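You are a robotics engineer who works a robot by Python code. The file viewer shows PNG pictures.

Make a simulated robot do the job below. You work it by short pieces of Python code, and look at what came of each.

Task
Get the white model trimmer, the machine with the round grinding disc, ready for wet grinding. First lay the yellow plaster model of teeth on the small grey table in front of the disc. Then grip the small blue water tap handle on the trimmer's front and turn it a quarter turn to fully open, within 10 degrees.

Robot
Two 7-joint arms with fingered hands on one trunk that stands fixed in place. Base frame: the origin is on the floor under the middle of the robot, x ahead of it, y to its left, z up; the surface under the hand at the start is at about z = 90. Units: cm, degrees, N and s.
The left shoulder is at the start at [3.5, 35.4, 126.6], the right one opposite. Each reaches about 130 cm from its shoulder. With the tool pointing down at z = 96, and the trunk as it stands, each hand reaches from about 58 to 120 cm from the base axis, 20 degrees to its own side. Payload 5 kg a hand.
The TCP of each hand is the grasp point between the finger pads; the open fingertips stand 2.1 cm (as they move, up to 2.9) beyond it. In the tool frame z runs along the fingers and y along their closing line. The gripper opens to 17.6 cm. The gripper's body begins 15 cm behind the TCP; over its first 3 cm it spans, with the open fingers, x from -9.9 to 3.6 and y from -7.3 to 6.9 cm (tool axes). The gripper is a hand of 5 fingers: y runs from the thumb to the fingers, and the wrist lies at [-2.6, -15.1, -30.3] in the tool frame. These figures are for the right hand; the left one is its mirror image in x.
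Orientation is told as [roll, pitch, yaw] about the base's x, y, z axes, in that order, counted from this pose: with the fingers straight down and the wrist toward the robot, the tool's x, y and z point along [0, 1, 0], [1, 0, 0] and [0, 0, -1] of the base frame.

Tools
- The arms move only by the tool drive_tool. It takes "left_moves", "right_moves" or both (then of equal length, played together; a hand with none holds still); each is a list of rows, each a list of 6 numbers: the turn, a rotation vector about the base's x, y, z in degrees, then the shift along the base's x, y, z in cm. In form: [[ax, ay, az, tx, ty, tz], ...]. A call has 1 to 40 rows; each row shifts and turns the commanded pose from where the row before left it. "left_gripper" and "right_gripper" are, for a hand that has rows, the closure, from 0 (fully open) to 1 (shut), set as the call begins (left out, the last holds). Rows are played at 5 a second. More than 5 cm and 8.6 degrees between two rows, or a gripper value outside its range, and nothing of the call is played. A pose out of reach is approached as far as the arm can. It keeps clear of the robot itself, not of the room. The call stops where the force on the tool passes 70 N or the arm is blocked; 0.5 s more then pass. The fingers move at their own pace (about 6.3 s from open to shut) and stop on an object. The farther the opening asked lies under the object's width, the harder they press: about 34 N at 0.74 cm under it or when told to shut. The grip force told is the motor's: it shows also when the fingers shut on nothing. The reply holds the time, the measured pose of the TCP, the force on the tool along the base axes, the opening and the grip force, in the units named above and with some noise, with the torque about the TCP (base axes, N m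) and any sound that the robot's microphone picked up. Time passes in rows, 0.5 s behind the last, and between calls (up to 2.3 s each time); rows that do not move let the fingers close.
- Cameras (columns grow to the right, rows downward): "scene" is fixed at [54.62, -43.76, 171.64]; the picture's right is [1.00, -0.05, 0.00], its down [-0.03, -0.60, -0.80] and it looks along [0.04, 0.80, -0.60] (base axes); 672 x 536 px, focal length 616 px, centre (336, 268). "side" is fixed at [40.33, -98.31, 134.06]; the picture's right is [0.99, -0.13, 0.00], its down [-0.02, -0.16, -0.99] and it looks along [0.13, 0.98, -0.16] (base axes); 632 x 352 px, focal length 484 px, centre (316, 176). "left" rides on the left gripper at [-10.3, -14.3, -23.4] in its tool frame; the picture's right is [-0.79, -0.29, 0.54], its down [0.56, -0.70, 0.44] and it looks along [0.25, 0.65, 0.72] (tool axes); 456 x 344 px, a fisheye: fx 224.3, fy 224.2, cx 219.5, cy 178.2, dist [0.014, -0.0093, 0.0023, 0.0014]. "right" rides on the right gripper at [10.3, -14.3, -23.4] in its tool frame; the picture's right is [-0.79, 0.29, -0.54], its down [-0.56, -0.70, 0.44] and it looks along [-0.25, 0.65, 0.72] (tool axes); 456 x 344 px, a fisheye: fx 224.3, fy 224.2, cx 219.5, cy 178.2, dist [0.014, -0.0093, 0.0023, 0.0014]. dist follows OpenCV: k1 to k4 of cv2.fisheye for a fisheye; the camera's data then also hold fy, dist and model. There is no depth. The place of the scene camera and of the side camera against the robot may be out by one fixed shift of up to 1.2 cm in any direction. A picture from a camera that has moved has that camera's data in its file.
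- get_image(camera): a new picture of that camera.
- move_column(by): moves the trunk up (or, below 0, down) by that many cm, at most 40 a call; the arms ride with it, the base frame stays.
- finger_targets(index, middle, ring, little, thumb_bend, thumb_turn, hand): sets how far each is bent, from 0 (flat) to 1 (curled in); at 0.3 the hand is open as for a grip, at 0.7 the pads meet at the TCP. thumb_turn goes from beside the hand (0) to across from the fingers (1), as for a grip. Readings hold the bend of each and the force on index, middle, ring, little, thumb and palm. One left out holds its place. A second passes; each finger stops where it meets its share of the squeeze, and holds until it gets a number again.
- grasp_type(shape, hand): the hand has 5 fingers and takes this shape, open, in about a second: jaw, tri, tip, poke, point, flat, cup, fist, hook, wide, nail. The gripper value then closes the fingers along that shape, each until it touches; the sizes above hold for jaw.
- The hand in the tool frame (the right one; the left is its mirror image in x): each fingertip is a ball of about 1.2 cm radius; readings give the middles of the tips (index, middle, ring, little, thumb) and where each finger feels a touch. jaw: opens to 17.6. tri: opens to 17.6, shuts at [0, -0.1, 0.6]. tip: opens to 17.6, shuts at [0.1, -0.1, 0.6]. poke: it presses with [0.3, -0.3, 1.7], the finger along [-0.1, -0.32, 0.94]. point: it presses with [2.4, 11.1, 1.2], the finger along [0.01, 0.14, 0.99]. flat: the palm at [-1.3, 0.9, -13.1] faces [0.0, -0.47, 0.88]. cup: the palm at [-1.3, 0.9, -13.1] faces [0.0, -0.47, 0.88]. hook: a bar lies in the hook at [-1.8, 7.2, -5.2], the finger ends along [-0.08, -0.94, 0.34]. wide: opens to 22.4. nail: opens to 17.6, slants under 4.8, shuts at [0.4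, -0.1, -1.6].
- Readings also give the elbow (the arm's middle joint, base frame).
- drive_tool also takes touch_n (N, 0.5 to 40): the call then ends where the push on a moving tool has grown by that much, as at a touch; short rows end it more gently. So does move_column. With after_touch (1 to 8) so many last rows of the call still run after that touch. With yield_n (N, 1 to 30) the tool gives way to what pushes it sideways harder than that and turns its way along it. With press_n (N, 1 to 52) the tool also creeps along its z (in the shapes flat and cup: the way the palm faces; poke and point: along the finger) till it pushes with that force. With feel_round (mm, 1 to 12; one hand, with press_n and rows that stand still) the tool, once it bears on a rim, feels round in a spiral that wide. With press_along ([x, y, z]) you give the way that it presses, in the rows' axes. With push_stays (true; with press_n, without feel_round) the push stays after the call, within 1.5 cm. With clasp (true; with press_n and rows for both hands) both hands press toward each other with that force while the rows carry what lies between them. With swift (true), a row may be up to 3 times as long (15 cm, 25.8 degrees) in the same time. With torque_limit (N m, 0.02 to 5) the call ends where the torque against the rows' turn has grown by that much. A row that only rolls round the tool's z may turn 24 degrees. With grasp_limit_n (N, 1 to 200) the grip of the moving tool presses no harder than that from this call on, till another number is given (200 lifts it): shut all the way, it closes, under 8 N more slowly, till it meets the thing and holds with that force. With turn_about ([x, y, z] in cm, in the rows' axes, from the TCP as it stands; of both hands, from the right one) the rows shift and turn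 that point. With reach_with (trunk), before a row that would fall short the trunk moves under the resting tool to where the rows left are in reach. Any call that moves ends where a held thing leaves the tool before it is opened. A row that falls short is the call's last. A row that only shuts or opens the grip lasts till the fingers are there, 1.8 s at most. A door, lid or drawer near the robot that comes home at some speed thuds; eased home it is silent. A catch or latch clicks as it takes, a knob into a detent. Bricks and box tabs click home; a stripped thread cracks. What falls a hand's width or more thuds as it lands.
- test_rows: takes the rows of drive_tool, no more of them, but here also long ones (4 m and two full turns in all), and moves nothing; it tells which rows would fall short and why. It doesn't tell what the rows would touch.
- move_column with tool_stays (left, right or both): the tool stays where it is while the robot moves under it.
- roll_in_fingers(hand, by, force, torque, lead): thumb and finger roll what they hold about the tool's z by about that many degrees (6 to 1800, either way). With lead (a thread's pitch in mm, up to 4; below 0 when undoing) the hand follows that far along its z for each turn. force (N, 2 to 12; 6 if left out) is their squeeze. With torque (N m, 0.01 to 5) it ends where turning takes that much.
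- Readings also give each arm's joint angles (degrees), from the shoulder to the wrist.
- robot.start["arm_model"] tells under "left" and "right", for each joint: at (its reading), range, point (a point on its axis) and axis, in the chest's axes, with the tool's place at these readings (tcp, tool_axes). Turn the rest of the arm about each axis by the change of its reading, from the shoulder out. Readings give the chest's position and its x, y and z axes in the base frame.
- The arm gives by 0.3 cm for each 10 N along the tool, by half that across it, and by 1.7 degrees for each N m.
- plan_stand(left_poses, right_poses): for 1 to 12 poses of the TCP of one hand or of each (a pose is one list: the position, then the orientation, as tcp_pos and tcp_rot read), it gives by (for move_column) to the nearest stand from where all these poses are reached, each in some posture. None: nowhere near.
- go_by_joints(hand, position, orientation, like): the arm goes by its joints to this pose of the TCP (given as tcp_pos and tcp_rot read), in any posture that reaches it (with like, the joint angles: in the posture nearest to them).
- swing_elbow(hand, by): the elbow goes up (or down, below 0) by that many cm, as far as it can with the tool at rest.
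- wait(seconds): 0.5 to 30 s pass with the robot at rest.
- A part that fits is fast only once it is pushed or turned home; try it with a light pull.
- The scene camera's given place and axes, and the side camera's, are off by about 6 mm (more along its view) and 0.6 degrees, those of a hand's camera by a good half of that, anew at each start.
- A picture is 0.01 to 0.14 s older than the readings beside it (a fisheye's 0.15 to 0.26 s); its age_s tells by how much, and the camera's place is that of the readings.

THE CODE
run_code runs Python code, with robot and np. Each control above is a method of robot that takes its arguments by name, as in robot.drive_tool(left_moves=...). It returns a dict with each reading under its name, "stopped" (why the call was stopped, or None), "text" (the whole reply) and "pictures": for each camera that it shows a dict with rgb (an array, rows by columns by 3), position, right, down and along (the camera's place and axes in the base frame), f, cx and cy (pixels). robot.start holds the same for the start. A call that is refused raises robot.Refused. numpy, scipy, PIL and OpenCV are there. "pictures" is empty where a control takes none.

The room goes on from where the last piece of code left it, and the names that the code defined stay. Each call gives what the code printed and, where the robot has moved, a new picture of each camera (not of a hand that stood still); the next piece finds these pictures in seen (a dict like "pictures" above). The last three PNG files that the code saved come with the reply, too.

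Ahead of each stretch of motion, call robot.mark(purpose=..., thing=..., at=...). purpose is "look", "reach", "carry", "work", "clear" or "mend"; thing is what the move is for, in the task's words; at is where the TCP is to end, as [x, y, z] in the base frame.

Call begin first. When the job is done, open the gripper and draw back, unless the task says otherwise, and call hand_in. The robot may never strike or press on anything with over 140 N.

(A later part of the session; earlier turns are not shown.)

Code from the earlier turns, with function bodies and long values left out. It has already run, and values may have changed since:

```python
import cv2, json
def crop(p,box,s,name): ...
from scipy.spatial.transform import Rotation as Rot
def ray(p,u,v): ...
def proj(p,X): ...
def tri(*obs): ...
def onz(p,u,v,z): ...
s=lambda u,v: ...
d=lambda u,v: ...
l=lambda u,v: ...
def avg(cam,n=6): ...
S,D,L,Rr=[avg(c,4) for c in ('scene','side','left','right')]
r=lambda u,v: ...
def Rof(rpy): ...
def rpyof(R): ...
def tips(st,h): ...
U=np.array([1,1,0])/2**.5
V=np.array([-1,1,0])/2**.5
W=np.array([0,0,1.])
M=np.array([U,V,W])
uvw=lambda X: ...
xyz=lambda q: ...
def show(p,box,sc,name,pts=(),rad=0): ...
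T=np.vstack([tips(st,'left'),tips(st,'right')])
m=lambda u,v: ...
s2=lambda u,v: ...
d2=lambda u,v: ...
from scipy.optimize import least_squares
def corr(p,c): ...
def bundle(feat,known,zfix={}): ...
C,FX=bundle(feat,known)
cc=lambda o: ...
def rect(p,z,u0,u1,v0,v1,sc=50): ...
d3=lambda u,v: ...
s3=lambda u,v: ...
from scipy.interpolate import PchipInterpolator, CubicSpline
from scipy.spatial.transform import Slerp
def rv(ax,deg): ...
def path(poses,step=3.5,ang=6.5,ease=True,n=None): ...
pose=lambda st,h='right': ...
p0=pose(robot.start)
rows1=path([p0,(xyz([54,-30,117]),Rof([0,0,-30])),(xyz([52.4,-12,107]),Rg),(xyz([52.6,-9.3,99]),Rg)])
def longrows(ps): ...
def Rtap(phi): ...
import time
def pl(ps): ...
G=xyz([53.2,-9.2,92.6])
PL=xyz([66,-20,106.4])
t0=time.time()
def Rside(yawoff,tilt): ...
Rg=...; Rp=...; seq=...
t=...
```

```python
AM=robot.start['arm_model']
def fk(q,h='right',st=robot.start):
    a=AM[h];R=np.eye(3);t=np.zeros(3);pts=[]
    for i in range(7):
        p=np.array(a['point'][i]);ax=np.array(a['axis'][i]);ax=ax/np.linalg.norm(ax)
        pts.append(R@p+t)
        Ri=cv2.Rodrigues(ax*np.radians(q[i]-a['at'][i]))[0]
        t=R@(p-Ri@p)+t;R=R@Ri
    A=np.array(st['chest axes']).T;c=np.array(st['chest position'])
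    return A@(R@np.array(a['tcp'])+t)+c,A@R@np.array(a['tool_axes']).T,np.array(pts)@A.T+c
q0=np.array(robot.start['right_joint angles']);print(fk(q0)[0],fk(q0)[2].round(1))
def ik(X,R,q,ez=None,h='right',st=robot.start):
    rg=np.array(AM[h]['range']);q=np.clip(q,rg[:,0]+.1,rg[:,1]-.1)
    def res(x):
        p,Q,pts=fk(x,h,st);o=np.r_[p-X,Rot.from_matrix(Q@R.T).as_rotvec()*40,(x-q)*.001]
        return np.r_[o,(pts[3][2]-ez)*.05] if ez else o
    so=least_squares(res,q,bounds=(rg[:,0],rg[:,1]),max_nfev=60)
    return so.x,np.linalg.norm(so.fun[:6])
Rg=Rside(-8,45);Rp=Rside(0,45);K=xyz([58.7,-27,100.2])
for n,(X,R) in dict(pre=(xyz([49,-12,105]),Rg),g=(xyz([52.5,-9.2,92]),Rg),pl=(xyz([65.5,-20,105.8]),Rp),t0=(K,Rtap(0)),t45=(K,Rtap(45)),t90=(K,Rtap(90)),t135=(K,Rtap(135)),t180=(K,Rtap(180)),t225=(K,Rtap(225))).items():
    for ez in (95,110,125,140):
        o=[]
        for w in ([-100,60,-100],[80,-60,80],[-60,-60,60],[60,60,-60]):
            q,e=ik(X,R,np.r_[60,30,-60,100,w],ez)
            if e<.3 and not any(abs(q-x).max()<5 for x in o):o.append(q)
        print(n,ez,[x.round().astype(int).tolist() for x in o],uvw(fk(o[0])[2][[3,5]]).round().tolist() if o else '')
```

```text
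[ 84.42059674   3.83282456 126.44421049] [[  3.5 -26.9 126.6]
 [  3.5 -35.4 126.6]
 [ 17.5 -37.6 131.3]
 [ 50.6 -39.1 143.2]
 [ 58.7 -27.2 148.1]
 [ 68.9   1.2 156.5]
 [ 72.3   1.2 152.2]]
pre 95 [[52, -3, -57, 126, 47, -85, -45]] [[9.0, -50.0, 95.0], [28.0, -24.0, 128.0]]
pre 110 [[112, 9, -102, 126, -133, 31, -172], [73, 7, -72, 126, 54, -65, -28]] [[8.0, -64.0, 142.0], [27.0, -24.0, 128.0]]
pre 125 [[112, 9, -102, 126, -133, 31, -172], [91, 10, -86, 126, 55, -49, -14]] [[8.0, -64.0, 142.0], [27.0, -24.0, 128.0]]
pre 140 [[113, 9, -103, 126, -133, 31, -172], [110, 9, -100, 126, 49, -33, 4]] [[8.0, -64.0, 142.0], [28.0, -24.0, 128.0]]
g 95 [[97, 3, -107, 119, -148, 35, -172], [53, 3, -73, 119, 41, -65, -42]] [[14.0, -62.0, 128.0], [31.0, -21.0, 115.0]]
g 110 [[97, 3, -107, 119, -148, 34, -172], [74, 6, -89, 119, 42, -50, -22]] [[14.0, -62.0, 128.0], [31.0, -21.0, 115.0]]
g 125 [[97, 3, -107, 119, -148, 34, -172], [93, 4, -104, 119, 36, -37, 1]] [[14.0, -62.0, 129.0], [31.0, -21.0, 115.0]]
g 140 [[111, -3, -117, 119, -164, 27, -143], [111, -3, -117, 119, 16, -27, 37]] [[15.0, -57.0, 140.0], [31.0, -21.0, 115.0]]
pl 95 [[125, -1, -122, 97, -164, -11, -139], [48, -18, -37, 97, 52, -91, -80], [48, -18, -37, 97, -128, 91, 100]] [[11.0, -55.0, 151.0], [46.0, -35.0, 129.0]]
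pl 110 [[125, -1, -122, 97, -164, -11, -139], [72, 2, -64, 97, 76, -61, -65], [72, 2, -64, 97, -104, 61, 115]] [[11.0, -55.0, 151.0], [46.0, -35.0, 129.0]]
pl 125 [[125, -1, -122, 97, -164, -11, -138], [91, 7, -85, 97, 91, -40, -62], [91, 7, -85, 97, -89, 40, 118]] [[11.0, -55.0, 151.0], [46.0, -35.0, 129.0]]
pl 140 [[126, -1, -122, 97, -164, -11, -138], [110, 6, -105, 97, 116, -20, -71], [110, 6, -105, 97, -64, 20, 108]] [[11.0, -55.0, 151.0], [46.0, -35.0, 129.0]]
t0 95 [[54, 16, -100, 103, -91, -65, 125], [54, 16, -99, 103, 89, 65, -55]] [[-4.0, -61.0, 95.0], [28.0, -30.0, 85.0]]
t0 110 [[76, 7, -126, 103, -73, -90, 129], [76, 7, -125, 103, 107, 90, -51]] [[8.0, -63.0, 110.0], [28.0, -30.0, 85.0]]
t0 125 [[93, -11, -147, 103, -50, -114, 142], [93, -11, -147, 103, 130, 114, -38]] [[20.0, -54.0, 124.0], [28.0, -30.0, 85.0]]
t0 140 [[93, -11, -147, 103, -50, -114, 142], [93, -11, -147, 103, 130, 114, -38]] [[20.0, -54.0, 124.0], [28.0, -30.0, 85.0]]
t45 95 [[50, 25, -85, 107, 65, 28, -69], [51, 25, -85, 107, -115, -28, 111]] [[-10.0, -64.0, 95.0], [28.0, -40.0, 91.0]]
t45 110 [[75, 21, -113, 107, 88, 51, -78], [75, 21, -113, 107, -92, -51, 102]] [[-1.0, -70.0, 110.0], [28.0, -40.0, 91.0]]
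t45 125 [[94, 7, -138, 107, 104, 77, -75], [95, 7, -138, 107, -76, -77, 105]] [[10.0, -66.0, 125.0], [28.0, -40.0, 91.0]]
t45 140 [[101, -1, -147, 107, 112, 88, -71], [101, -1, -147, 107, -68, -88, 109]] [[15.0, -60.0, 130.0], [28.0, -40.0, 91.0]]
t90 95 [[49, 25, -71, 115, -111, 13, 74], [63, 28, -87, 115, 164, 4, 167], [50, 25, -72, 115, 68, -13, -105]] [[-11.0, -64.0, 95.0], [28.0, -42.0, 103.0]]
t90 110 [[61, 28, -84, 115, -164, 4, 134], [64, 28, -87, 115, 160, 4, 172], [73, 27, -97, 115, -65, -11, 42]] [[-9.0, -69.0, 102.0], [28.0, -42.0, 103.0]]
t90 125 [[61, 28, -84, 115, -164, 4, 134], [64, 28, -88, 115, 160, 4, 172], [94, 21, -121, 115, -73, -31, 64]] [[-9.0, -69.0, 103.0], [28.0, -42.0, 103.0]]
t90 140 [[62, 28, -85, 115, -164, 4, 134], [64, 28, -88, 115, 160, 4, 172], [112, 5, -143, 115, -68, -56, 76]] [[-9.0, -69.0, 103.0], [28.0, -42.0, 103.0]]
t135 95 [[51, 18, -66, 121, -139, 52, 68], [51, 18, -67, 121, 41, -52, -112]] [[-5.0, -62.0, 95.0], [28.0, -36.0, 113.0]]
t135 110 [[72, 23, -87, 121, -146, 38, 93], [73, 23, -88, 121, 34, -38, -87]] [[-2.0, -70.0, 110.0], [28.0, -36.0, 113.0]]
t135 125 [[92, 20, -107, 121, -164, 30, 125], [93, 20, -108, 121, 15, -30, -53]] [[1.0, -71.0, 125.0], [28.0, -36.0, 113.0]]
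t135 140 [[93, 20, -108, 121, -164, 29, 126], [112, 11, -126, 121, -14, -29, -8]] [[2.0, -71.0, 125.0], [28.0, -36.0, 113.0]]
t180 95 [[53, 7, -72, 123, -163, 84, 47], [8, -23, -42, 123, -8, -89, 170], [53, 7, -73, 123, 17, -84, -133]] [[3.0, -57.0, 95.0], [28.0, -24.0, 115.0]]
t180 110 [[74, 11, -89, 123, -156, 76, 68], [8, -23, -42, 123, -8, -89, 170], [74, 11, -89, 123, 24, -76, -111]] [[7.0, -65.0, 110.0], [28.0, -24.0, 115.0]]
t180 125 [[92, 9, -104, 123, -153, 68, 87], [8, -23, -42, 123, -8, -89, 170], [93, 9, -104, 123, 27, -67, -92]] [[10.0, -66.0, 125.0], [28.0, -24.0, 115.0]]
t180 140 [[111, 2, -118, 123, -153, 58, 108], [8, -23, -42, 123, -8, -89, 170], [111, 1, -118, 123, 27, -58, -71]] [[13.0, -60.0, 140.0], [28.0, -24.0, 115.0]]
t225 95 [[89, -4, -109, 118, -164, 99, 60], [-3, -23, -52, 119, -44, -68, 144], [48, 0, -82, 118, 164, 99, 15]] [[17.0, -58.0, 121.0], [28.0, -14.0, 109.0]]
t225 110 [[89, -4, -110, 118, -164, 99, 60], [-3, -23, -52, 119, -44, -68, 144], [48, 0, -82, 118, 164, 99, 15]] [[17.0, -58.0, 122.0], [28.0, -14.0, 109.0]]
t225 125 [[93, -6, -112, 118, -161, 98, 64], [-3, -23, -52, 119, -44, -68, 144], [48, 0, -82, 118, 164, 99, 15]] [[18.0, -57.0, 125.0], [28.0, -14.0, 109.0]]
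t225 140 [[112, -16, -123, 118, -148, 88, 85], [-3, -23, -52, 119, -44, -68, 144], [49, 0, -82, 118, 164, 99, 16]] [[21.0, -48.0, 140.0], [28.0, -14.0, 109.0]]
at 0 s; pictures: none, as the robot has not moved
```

```python
HP=np.array([[0,-11.6,1.5],[2,12.7,-3],[1,11,2],[-6,11,1],[-9,11,-3],[-10,5,-14],[4,5,-15],[4.2,-8,-14],[-10,-5,-18],[13,-15,-23],[0,0,0]])
for n,(u,v) in dict(stFLtop=(447,167),stFRtop=(536,176),stFLbot=(446,262),stFRbot=(528,279)).items():
    print(n,uvw(onz(*cc((D,u,v)),118 if 'top' in n else 91.5)))
for tgt,R,ez in ((xyz([48,-12,106]),Rg,125),(xyz([48,-20,112]),Rg,130),(xyz([48,-28,118]),Rside(-30,40),140)):
    q1,e=ik(tgt,R,np.array([91,10,-86,126,55,-49,-14.]),ez);print(q1.round(),e)
    for a in np.linspace(0,1,13):
        p,Q,pts=fk(q0+a*(q1-q0));H=uvw(p+HP@Q.T)
        dl=np.linalg.norm(np.cross(p-p0[0],(tgt-p0[0])/np.linalg.norm(tgt-p0[0])))
        print(round(a,2),uvw(p).round(),'dev',round(dl),'maxu',H[H[:,0].argmax()].round(),'minz',H[H[:,2].argmin()].round(),'wr',uvw(pts[5]).round())
crop(D,(400,0,632,120),4,'a.png');crop(Rr,(280,0,456,140),5,'b.png')
```

```text
stFLtop [ 67.88 -54.16 118.  ]
stFRtop [ 66.52 -73.95 118.  ]
stFLbot [ 77.48 -51.19  91.5 ]
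stFRbot [ 77.77 -71.41  91.5 ]
[ 91.  11. -85. 127.  56. -50. -14.] 5.947619812803339e-06
0.0 [ 62. -57. 126.] dev 2 maxu [ 73. -65. 130.] minz [ 71. -64. 125.] wr [ 50. -48. 157.]
0.08 [ 65. -43. 123.] dev 7 maxu [ 75. -50. 125.] minz [ 69. -54. 119.] wr [ 49. -46. 154.]
0.17 [ 64. -30. 124.] dev 13 maxu [ 75. -36. 123.] minz [ 69. -38. 116.] wr [ 48. -43. 151.]
0.25 [ 62. -18. 127.] dev 20 maxu [ 73. -24. 123.] minz [ 65. -27. 116.] wr [ 47. -41. 148.]
0.33 [ 59. -10. 133.] dev 27 maxu [ 70. -14. 126.] minz [ 61. -15. 119.] wr [ 46. -39. 145.]
0.42 [ 58.  -6. 139.] dev 34 maxu [ 67.  -7. 129.] minz [ 56.  -5. 125.] wr [ 44. -36. 143.]
0.5 [ 59.  -5. 143.] dev 38 maxu [ 64.  -3. 132.] minz [ 48. -10. 130.] wr [ 42. -34. 140.]
0.58 [ 60.  -6. 145.] dev 39 maxu [ 64.   2. 138.] minz [ 57. -14. 131.] wr [ 40. -32. 138.]
0.67 [ 63.  -8. 142.] dev 37 maxu [ 65.   1. 137.] minz [ 54. -11. 129.] wr [ 38. -30. 136.]
0.75 [ 64. -10. 136.] dev 31 maxu [ 66. -20. 141.] minz [ 48. -32. 123.] wr [ 35. -29. 134.]
0.83 [ 62. -11. 127.] dev 23 maxu [ 64. -23. 129.] minz [ 40. -29. 117.] wr [ 33. -27. 132.]
0.92 [ 57. -12. 116.] dev 12 maxu [ 61.  -1. 121.] minz [ 30. -26. 113.] wr [ 30. -25. 131.]
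1.0 [ 48. -12. 106.] dev 0 maxu [ 54.  -2. 110.] minz [ 50.  -1. 104.] wr [ 27. -24. 129.]
[ 97.  20. -81. 126.  71. -46. -26.] 0.00010472204818996762
0.0 [ 62. -57. 126.] dev 2 maxu [ 73. -65. 130.] minz [ 71. -64. 125.] wr [ 50. -48. 157.]
0.08 [ 64. -44. 124.] dev 6 maxu [ 75. -51. 126.] minz [ 69. -54. 120.] wr [ 49. -46. 154.]
0.17 [ 63. -31. 126.] dev 13 maxu [ 74. -38. 125.] minz [ 68. -39. 118.] wr [ 47. -45. 152.]
0.25 [ 60. -20. 130.] dev 20 maxu [ 72. -26. 126.] minz [ 64. -29. 119.] wr [ 46. -43. 150.]
0.33 [ 58. -13. 137.] dev 28 maxu [ 68. -17. 130.] minz [ 60. -17. 123.] wr [ 45. -42. 148.]
0.42 [ 57. -10. 144.] dev 35 maxu [ 66. -11. 134.] minz [ 56.  -9. 130.] wr [ 43. -41. 147.]
0.5 [ 58. -10. 149.] dev 40 maxu [ 64.  -8. 138.] minz [ 47. -15. 136.] wr [ 41. -39. 145.]
0.58 [ 60. -12. 151.] dev 41 maxu [ 64.  -5. 145.] minz [ 57. -20. 137.] wr [ 39. -38. 143.]
0.67 [ 62. -16. 149.] dev 38 maxu [ 66.  -7. 144.] minz [ 55. -18. 135.] wr [ 37. -37. 141.]
0.75 [ 64. -18. 143.] dev 32 maxu [ 66.  -8. 139.] minz [ 47. -40. 129.] wr [ 34. -35. 140.]
0.83 [ 62. -20. 133.] dev 23 maxu [ 64. -10. 130.] minz [ 39. -37. 123.] wr [ 32. -34. 138.]
0.92 [ 57. -20. 122.] dev 12 maxu [ 61.  -9. 127.] minz [ 30. -34. 119.] wr [ 29. -33. 137.]
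1.0 [ 48. -20. 112.] dev 0 maxu [ 54. -10. 116.] minz [ 50.  -9. 110.] wr [ 27. -32. 135.]
[109.  21. -83. 125.  71. -55.  -2.] 3.23302117709785e-05
0.0 [ 62. -57. 126.] dev 2 maxu [ 73. -65. 130.] minz [ 71. -64. 125.] wr [ 50. -48. 157.]
0.08 [ 64. -44. 126.] dev 8 maxu [ 75. -51. 127.] minz [ 69. -55. 121.] wr [ 48. -46. 156.]
0.17 [ 64. -31. 129.] dev 15 maxu [ 75. -38. 128.] minz [ 69. -39. 121.] wr [ 47. -45. 155.]
0.25 [ 62. -21. 134.] dev 23 maxu [ 72. -27. 130.] minz [ 64. -29. 123.] wr [ 45. -43. 153.]
0.33 [ 60. -14. 142.] dev 30 maxu [ 70. -19. 135.] minz [ 61. -18. 128.] wr [ 43. -42. 152.]
0.42 [ 59. -11. 150.] dev 37 maxu [ 67. -13. 139.] minz [ 57.  -9. 135.] wr [ 42. -40. 151.]
0.5 [ 59. -12. 155.] dev 42 maxu [ 65.  -6. 148.] minz [ 48. -15. 142.] wr [ 40. -39. 150.]
0.58 [ 61. -15. 157.] dev 43 maxu [ 66.  -7. 150.] minz [ 57. -21. 143.] wr [ 37. -38. 149.]
0.67 [ 63. -19. 155.] dev 40 maxu [ 67. -10. 150.] minz [ 50. -43. 141.] wr [ 35. -36. 148.]
0.75 [ 64. -23. 148.] dev 34 maxu [ 68. -13. 145.] minz [ 44. -40. 134.] wr [ 33. -35. 147.]
0.83 [ 63. -25. 139.] dev 24 maxu [ 67. -15. 137.] minz [ 36. -36. 129.] wr [ 30. -34. 145.]
0.92 [ 57. -27. 128.] dev 13 maxu [ 64. -18. 133.] minz [ 62. -17. 127.] wr [ 28. -33. 144.]
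1.0 [ 48. -28. 118.] dev 0 maxu [ 58. -21. 121.] minz [ 54. -19. 116.] wr [ 25. -32. 143.]
at 0 s; pictures: a.png, b.png
```

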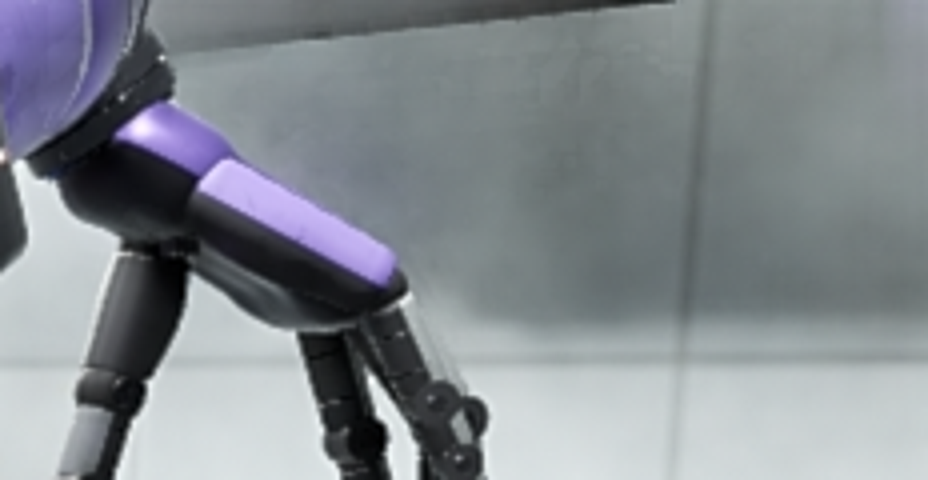

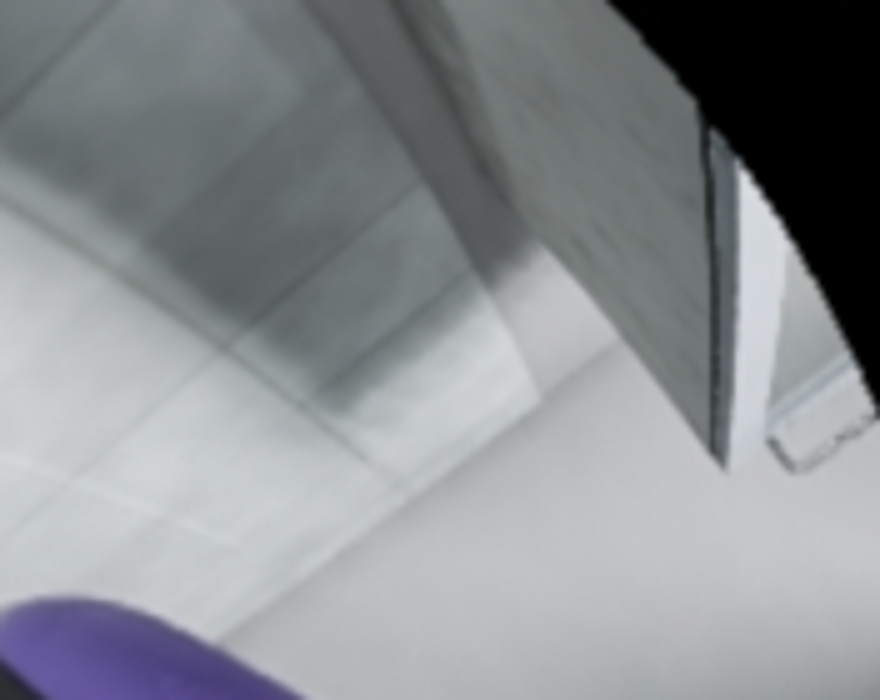

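```python
Rg=Rside(-8,45);Rp=Rside(0,45)
PRE=xyz([47.5,-9.5,101])
q1,e=ik(PRE,Rg,np.array([73,7,-72,126,-126,65,152.]),108);print(q1.round(),e)
ps=[]
f0=fk(q0)
for a in np.linspace(0,1,13):
    p,Q,pts=fk(q0+a*(q1-q0));p=p+(1-a)*(p0[0]-f0[0])
    Q=Rot.from_rotvec((1-a)*Rot.from_matrix(p0[1]@f0[1].T).as_rotvec()).as_matrix()@Q
    Q=Rot.from_matrix(Q).as_matrix()
    pj=p
    p=p0[0]+a*(PRE-p0[0])+np.sin(np.pi*a)*xyz([-3,0,4])
    H=uvw(p+HP@Q.T);ps.append((p,Q))
    print(round(a,2),uvw(pj).round(),uvw(p).round(),'maxu',H[H[:,0].argmax()].round(),'minz',H[H[:,2].argmin()].round(),'wr',uvw(p+Q@[-2.6,-15.1,-30.3]).round())
rows1=path(ps,3.5,7.6);print(len(rows1),np.abs(np.linalg.norm(np.array(rows1)[:,:3],axis=1)).max())
print(robot.test_rows(right_moves=rows1)['text'])
seq=ps[::2]+[(xyz([52.5,-9.2,92]),Rg),(xyz([53,-14,108]),Rg),(xyz([65.5,-20,108]),Rp),(xyz([65.5,-20,105.8]),Rp),(xyz([57,-20,111]),Rp)]
print(robot.test_rows(right_moves=longrows(seq))['text'].split('\n')[0])
for ph in (45,70,90,110):
    t=robot.test_rows(right_moves=longrows(seq+[(xyz([52,-27,102]),Rtap(ph)),(xyz([58.7,-27,100.2]),Rtap(ph)),(xyz([58.7,-27,100.2]),Rtap(ph+45)),(xyz([58.7,-27,100.2]),Rtap(ph+100))]));print('  ',ph,t['text'].split('\n')[0])
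```

```text
[  71.    6.  -77.  128. -132.   64.  155.] 3.299281884490734e-05
0.0 [ 64. -58. 125.] [ 64. -58. 125.] maxu [ 74. -66. 128.] minz [ 72. -65. 123.] wr [ 51. -49. 156.]
0.08 [ 67. -53. 122.] [ 61. -54. 124.] maxu [ 69. -64. 127.] minz [ 63. -66. 121.] wr [ 46. -47. 154.]
0.17 [ 69. -49. 119.] [ 59. -50. 123.] maxu [ 65. -59. 120.] minz [ 58. -61. 118.] wr [ 41. -45. 151.]
0.25 [ 71. -45. 117.] [ 57. -46. 122.] maxu [ 61. -56. 118.] minz [ 55. -56. 114.] wr [ 36. -43. 148.]
0.33 [ 71. -41. 115.] [ 56. -42. 121.] maxu [ 58. -51. 114.] minz [ 52. -49. 111.] wr [ 32. -40. 145.]
0.42 [ 71. -38. 114.] [ 54. -38. 119.] maxu [ 56. -29. 127.] minz [ 50. -41. 107.] wr [ 29. -37. 142.]
0.5 [ 70. -34. 112.] [ 53. -34. 117.] maxu [ 56. -28. 127.] minz [ 49. -33. 105.] wr [ 27. -33. 139.]
0.58 [ 68. -31. 110.] [ 51. -30. 115.] maxu [ 55. -28. 126.] minz [ 46. -34. 103.] wr [ 25. -30. 136.]
0.67 [ 65. -28. 108.] [ 50. -26. 113.] maxu [ 54. -28. 123.] minz [ 45. -25. 101.] wr [ 24. -27. 134.]
0.75 [ 62. -24. 106.] [ 49. -22. 110.] maxu [ 53. -28. 119.] minz [ 44. -16.  99.] wr [ 24. -24. 132.]
0.83 [ 58. -20. 103.] [ 49. -18. 107.] maxu [ 51. -27. 113.] minz [ 49. -10.  99.] wr [ 24. -22. 130.]
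0.92 [ 53. -15. 102.] [ 48. -14. 104.] maxu [ 52.  -2. 105.] minz [49. -4. 99.] wr [ 25. -22. 127.]
1.0 [ 48. -10. 101.] [ 48. -10. 101.] maxu [ 54.   1. 105.] minz [50.  1. 99.] wr [ 26. -22. 124.]
35 7.443847890477238
every row is in reach
right fingertips at the last pose, as now bent (base frame): [[33.9, 34.5, 99.9], [35.7, 35.9, 102.0], [36.9, 36.9, 104.5], [36.8, 36.4, 108.7], [46.6, 18.9, 100.8]]
every row is in reach
   45 every row is in reach
   70 every row is in reach
   90 every row is in reach
   110 every row is in reach
at 0 s; pictures: scene, side
```

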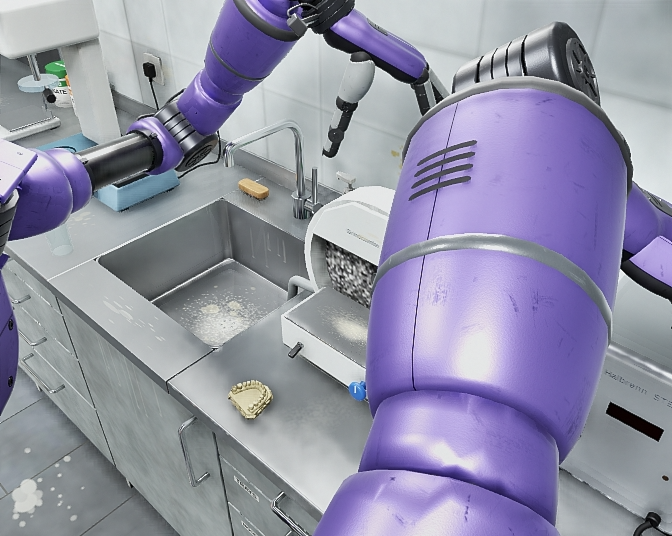

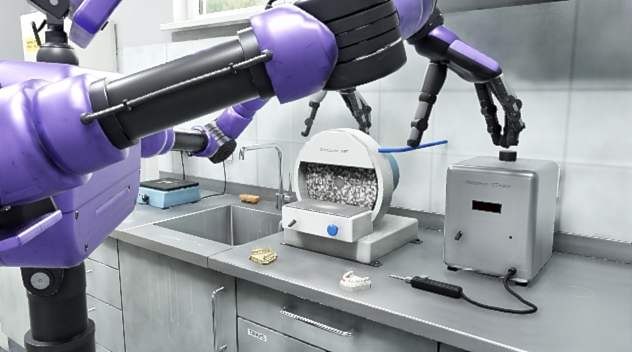

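```python
def brief(r,h='right'):
    print('stopped',r['stopped'],'t',r['time_s'],'uvw',uvw(r[h+'_tcp_pos']))
    print('\n'.join(x for x in r['text'].split('\n') if not x.startswith(('left_','chest','trunk'))))
    print('tips uvw',uvw(tips(r,h)).tolist())
robot.mark(purpose='reach',thing='yellow plaster model of teeth',at=[float(a) for a in PRE])
st=robot.grasp_type(shape='tip',hand='right');brief(st)
st=robot.drive_tool(right_moves=rows1,right_gripper=0.45);brief(st)
cmd=(PRE.copy(),Rg.copy())
```

```text
stopped None t 0.9 uvw [ 63.58 -58.24 125.27]
time_s: 0.9
right_tcp_pos: [86.14, 3.77, 125.27]
right_tcp_rot: [-0.2, 0.1, -0.2]
right_ft_force: [-0.7, -0.1, 0.5]
right_torque: [-0.09, -0.04, -0.04]
right_finger_gap: 16.85
right_grip_force: 0.0
right_shape: tip
right_bend: [0.3, 0.9, 0.94, 0.92, 0.31, 0.97]
right_finger forces: [0.0, 0.1, 0.0, 0.0, 0.0, 0.0]
right_fingertips: [[0.18, 10.0, 0.52], [-1.54, -0.59, -7.37], [-4.36, -1.23, -9.28], [-6.33, -1.64, -9.73], [-0.05, -10.07, 0.38]]
right_joint angles: [112.2, 8.2, -81.1, 74.8, -109.7, 90.9, -115.0]
right_elbow: [50.5, -38.8, 143.38]
tips uvw [[70.75, -65.21, 124.73], [62.09, -58.9, 132.65], [59.65, -60.43, 134.57], [57.96, -61.53, 135.02], [56.44, -51.13, 124.91]]
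stopped None t 9.2 uvw [ 47.33  -9.54 101.24]
time_s: 9.2
right_tcp_pos: [40.21, 26.72, 101.24]
right_tcp_rot: [-44.9, -0.3, 127.2]
right_ft_force: [0.1, -0.1, 0.4]
right_torque: [0.03, -0.04, 0.02]
right_finger_gap: 9.62
right_grip_force: 0.1
right_shape: tip
right_bend: [0.48, 0.93, 0.95, 0.96, 0.48, 1.0]
right_finger forces: [0.0, 0.1, 0.0, 0.0, 0.1, 0.0]
right_fingertips: [[-0.02, 5.94, 0.65], [-1.49, -0.63, -8.21], [-4.29, -1.21, -9.72], [-6.39, -1.4, -10.83], [-0.03, -6.22, 0.47]]
right_joint angles: [49.9, -2.3, -63.8, 129.4, -137.8, 82.4, 139.1]
right_elbow: [40.81, -30.08, 93.88]
right joints allow a turn about the tool's z of: [30.0, -110.0]
tips uvw [[48.6, -3.72, 100.82], [42.54, -9.56, 108.1], [43.37, -10.27, 111.15], [44.04, -10.57, 113.41], [46.83, -15.75, 100.9]]
at 9 s; pictures: scene, right, side
```

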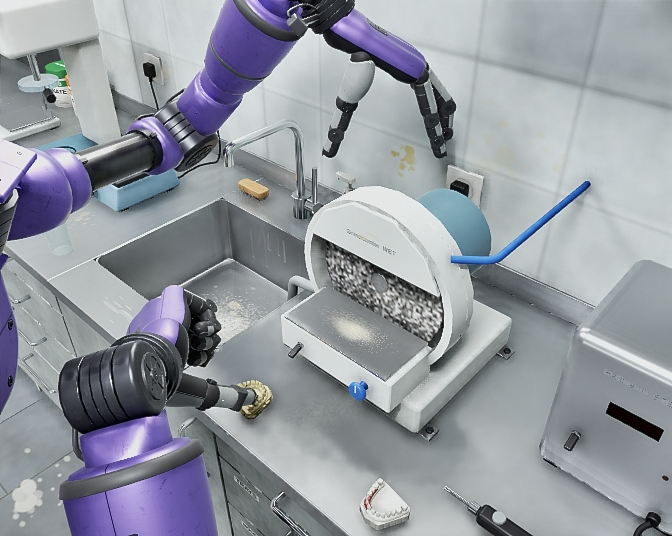

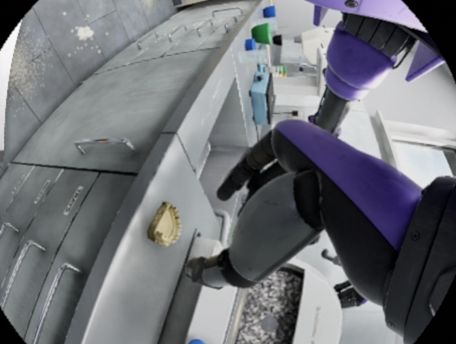

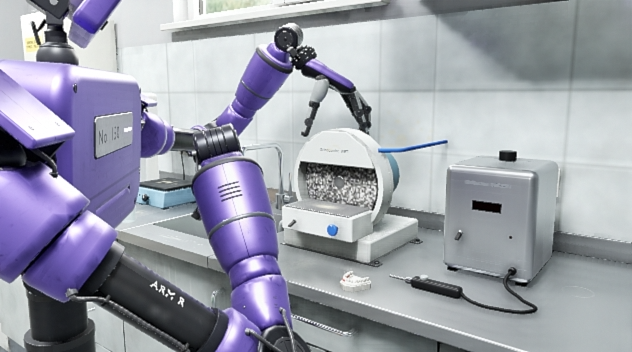

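```python
def snap(cam,n=3):
    p=avg(cam,n);p['name']=cam;return p
S1,R1=snap('scene'),snap('right')
cp=lambda p:corr(p,C[p['name']])
OUT=np.array([(50.4,-6.2),(49.6,-11.6),(50.4,-12.5),(54.7,-11.7),(55.8,-9.5),(55.4,-7.4),(51.2,-5.4)])
o3=[xyz([*q,z]) for q in OUT for z in (90.1,91.45)]
show(cp(R1),(135,175,245,295),8,'a.png',o3+list(tips(st,'right')[[0,4]]))
show(cp(S1),(220,280,450,450),5,'b.png',[FX[k] for k in ('tap','tFL','tFR','screw','sw')]+list(tips(st,'right')[[4]]))
show(cp(S1),(310,110,600,290),4,'c.png',list(T[:5])+[FX['hose'],FX['hoseend']],1.2)
```

```text
at 9 s; pictures: a.png, b.png, c.png
```

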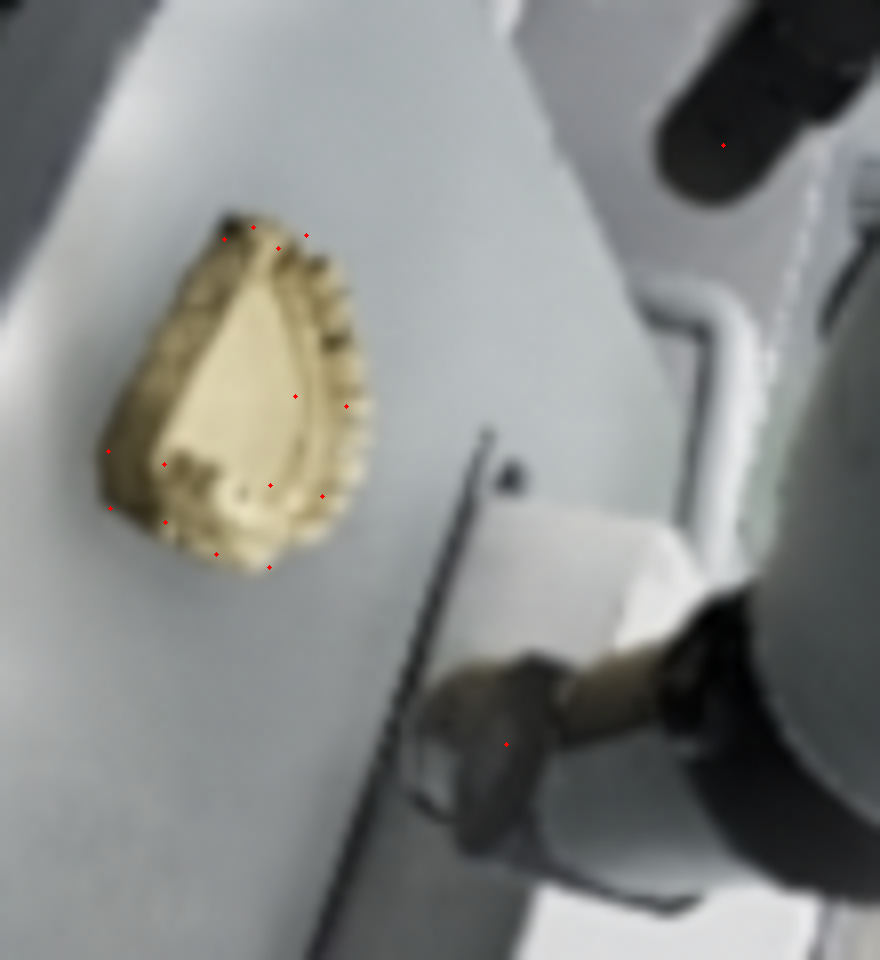

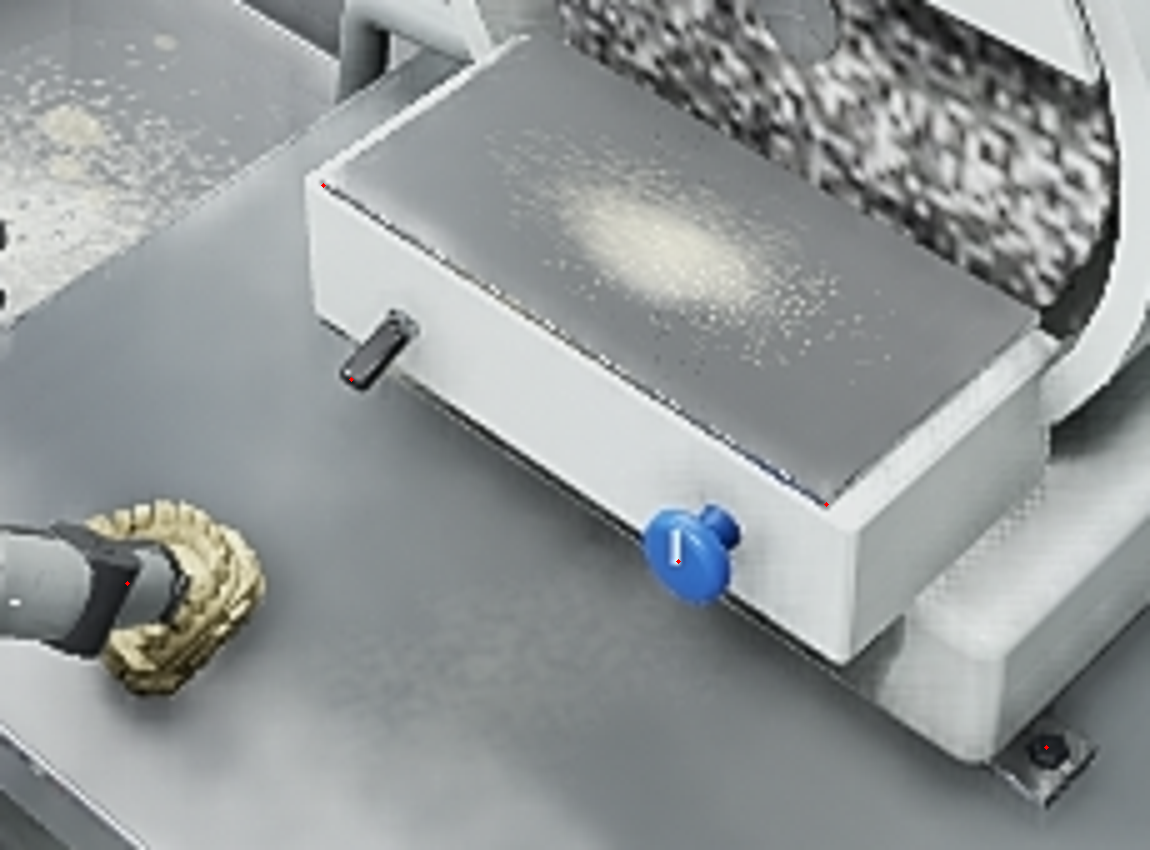

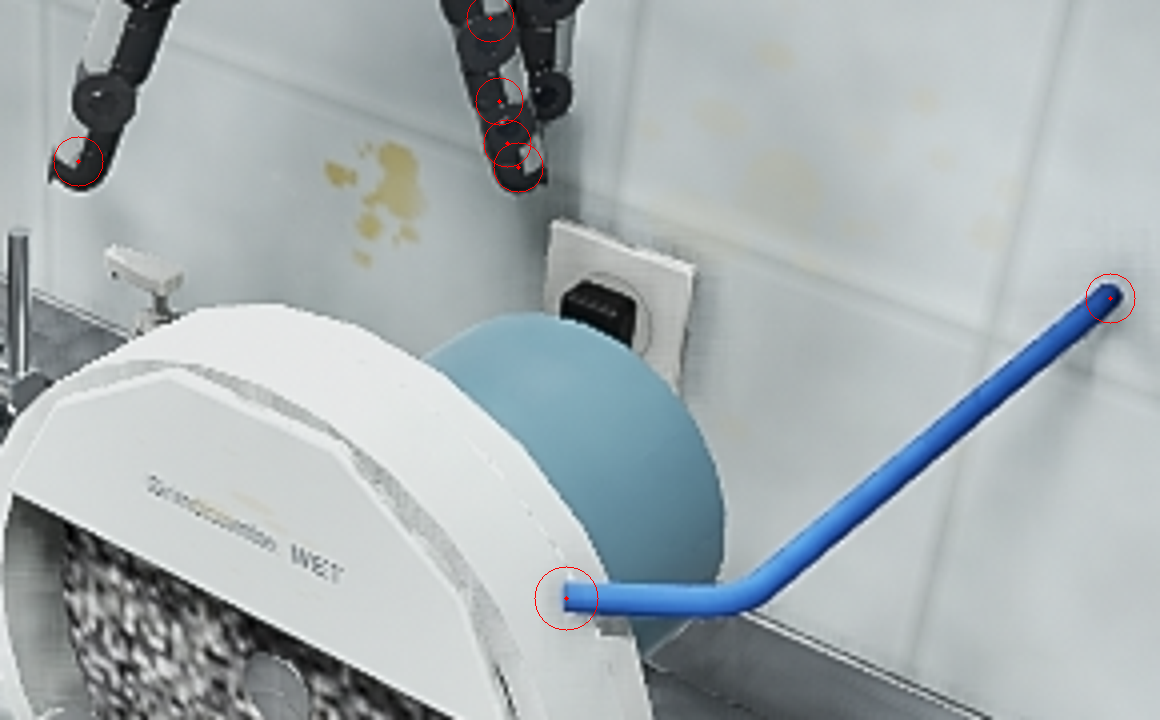

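```python
G=xyz([52.55,-9.2,91.75])
robot.mark(purpose='reach',thing='yellow plaster model of teeth',at=[float(a) for a in G])
rows=path([pose(st),(xyz([51.6,-9.25,94.5]),Rg),(G,Rg)],step=1.0)
st=robot.drive_tool(right_moves=rows,right_gripper=0.52,touch_n=3);brief(st)
R2=snap('right');S2=snap('scene')
show(cp(R2),(150,150,280,310),6,'a.png',o3+list(tips(st,'right')[[0,4]]))
show(cp(S2),(170,320,320,450),7,'b.png',list(tips(st,'right')[[0,4]]))
```

```text
stopped stopped in row 13 (right hand): the force on the tool changed by as much as was asked; the commanded pose now lies on the row's line, as far along as the tool got t 14.5 uvw [52.56 -9.21 91.94]
time_s: 14.5
right_tcp_pos: [43.68, 30.65, 91.94]
right_tcp_rot: [-45.1, 0.1, 127.1]
right_ft_force: [0.4, 0.0, 1.2]
right_torque: [-0.05, -0.02, -0.02]
right_finger_gap: 8.42
right_grip_force: 0.0
right_shape: tip
right_bend: [0.5, 0.93, 0.95, 0.96, 0.51, 1.0]
right_finger forces: [0.1, 0.1, 0.0, 0.0, 0.6, 0.0]
right_fingertips: [[-0.01, 5.47, 0.76], [-1.55, -0.67, -8.3], [-4.29, -1.21, -9.72], [-6.39, -1.4, -10.83], [0.03, -5.57, 0.49]]
right_touch: [-, -, -, -, [0.56, -6.28, 2.07]]
right_joint angles: [45.3, -0.2, -68.5, 120.5, -142.1, 71.8, 132.1]
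right_elbow: [37.78, -31.93, 90.3]
right joints allow a turn about the tool's z of: [30.0, -100.0]
stopped in row 13 (right hand): the force on the tool changed by as much as was asked; the commanded pose now lies on the row's line, as far along as the tool got
tips uvw [[53.85, -3.87, 91.4], [47.73, -9.21, 98.9], [48.58, -9.86, 101.84], [49.24, -10.14, 104.11], [52.12, -14.78, 91.58]]
at 15 s; pictures: scene, right, side, a.png, b.png
```

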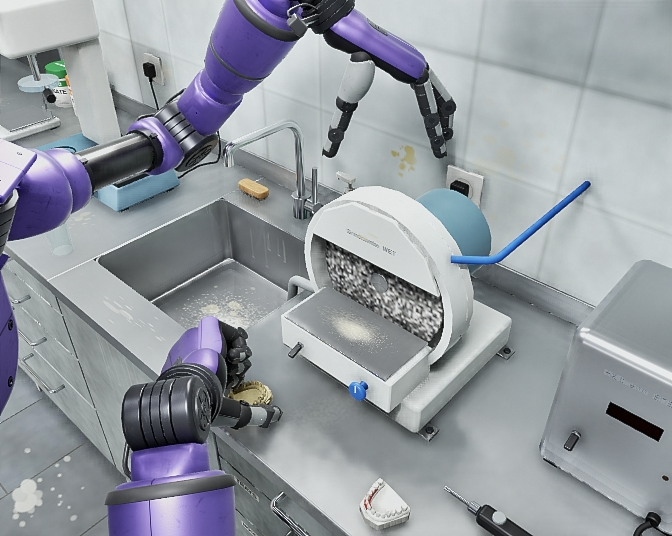

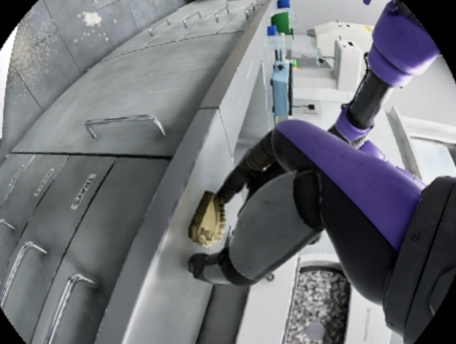

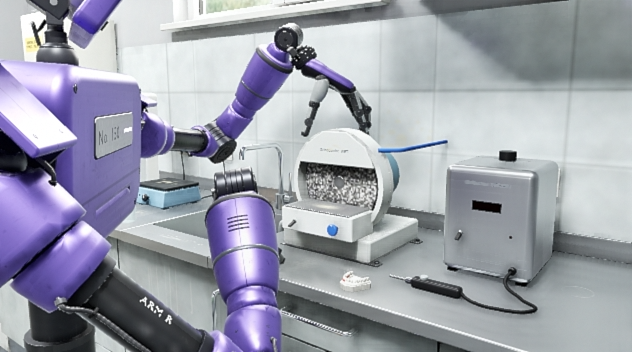

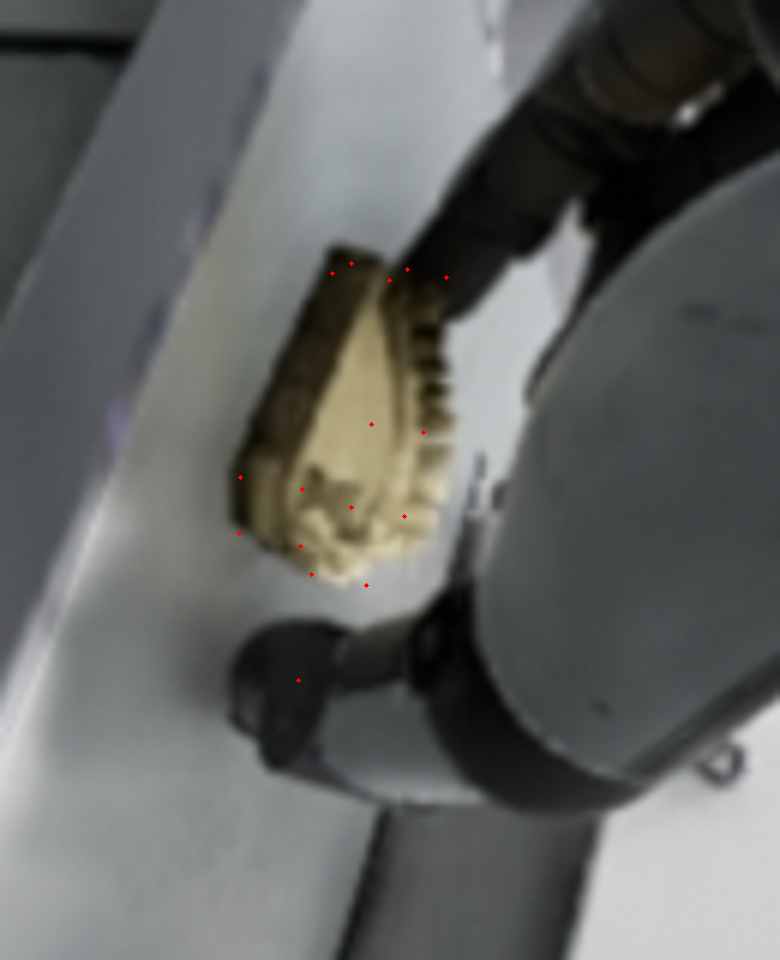

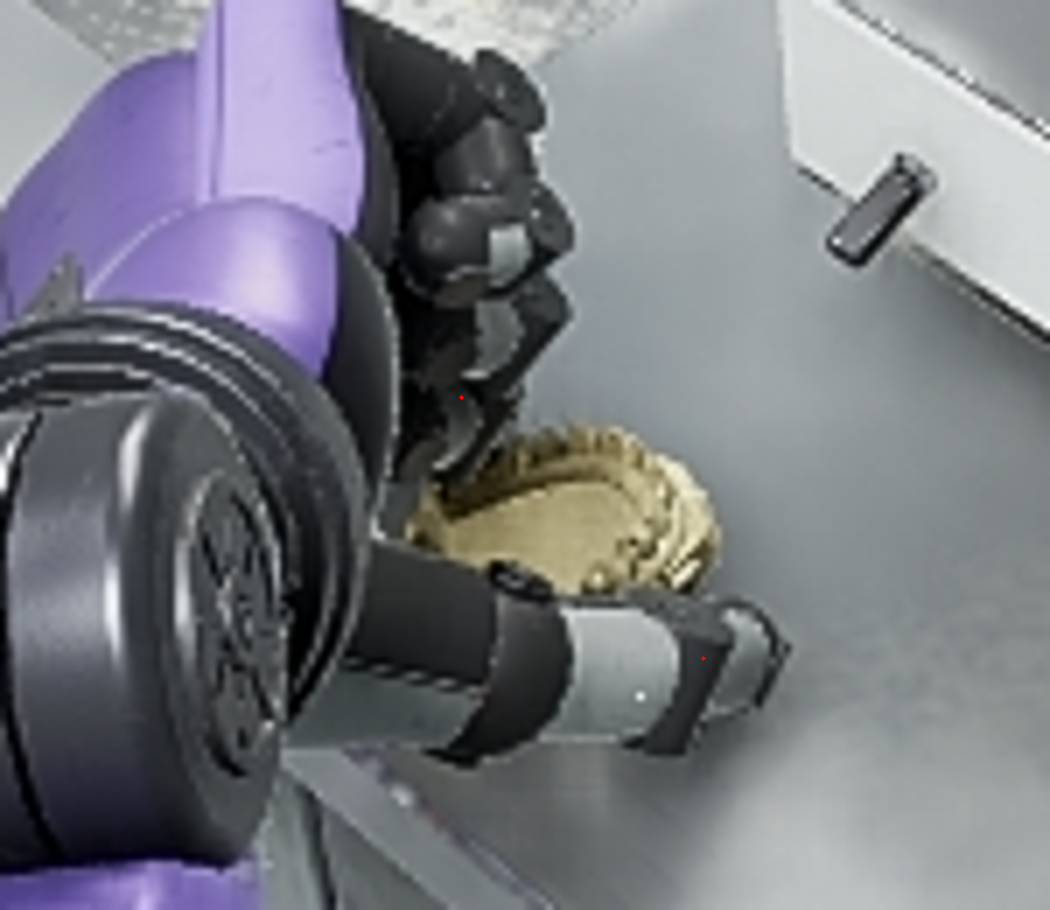

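```python
st=robot.drive_tool(right_moves=[[0,0,0,0,0,0]]*7,right_gripper=1.0,grasp_limit_n=10);brief(st)
R3=snap('right');S3=snap('scene')
show(cp(R3),(150,150,280,310),6,'a.png',o3+list(tips(st,'right')[[0,4]]))
show(cp(S3),(170,320,320,450),7,'b.png',list(tips(st,'right')[[0,4]]))
```

```text
stopped None t 17.5 uvw [52.47 -9.29 92.  ]
time_s: 17.5
right_tcp_pos: [43.67, 30.53, 92.0]
right_tcp_rot: [-45.1, 0.3, 127.1]
right_ft_force: [0.1, 0.2, 0.5]
right_mean force: [-0.08, -0.19, 1.37]
right_torque: [-0.06, -0.09, -0.01]
right_finger_gap: 5.18
right_grip_force: 10.3
right_shape: tip
right_bend: [0.58, 1.0, 1.0, 1.0, 0.59, 1.0]
right_finger forces: [9.2, 0.1, 0.0, 0.1, 10.5, 0.0]
right_fingertips: [[-0.01, 3.8, 0.63], [-1.46, -0.43, -10.2], [-4.41, -0.92, -11.35], [-6.56, -1.02, -12.32], [-0.14, -3.99, 0.49]]
right_touch: [[0.17, 2.91, 0.47], -, -, -, [0.26, -3.1, 0.68]]
right_joint angles: [45.3, -0.3, -68.6, 120.6, -142.2, 72.0, 132.1]
right_elbow: [37.89, -31.88, 90.25]
right joints allow a turn about the tool's z of: [30.0, -100.0]
tips uvw [[53.44, -5.59, 91.54], [46.28, -8.82, 100.24], [47.47, -9.47, 103.14], [48.28, -9.67, 105.35], [52.36, -13.31, 91.77]]
at 18 s; pictures: scene, right, side, a.png, b.png
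```

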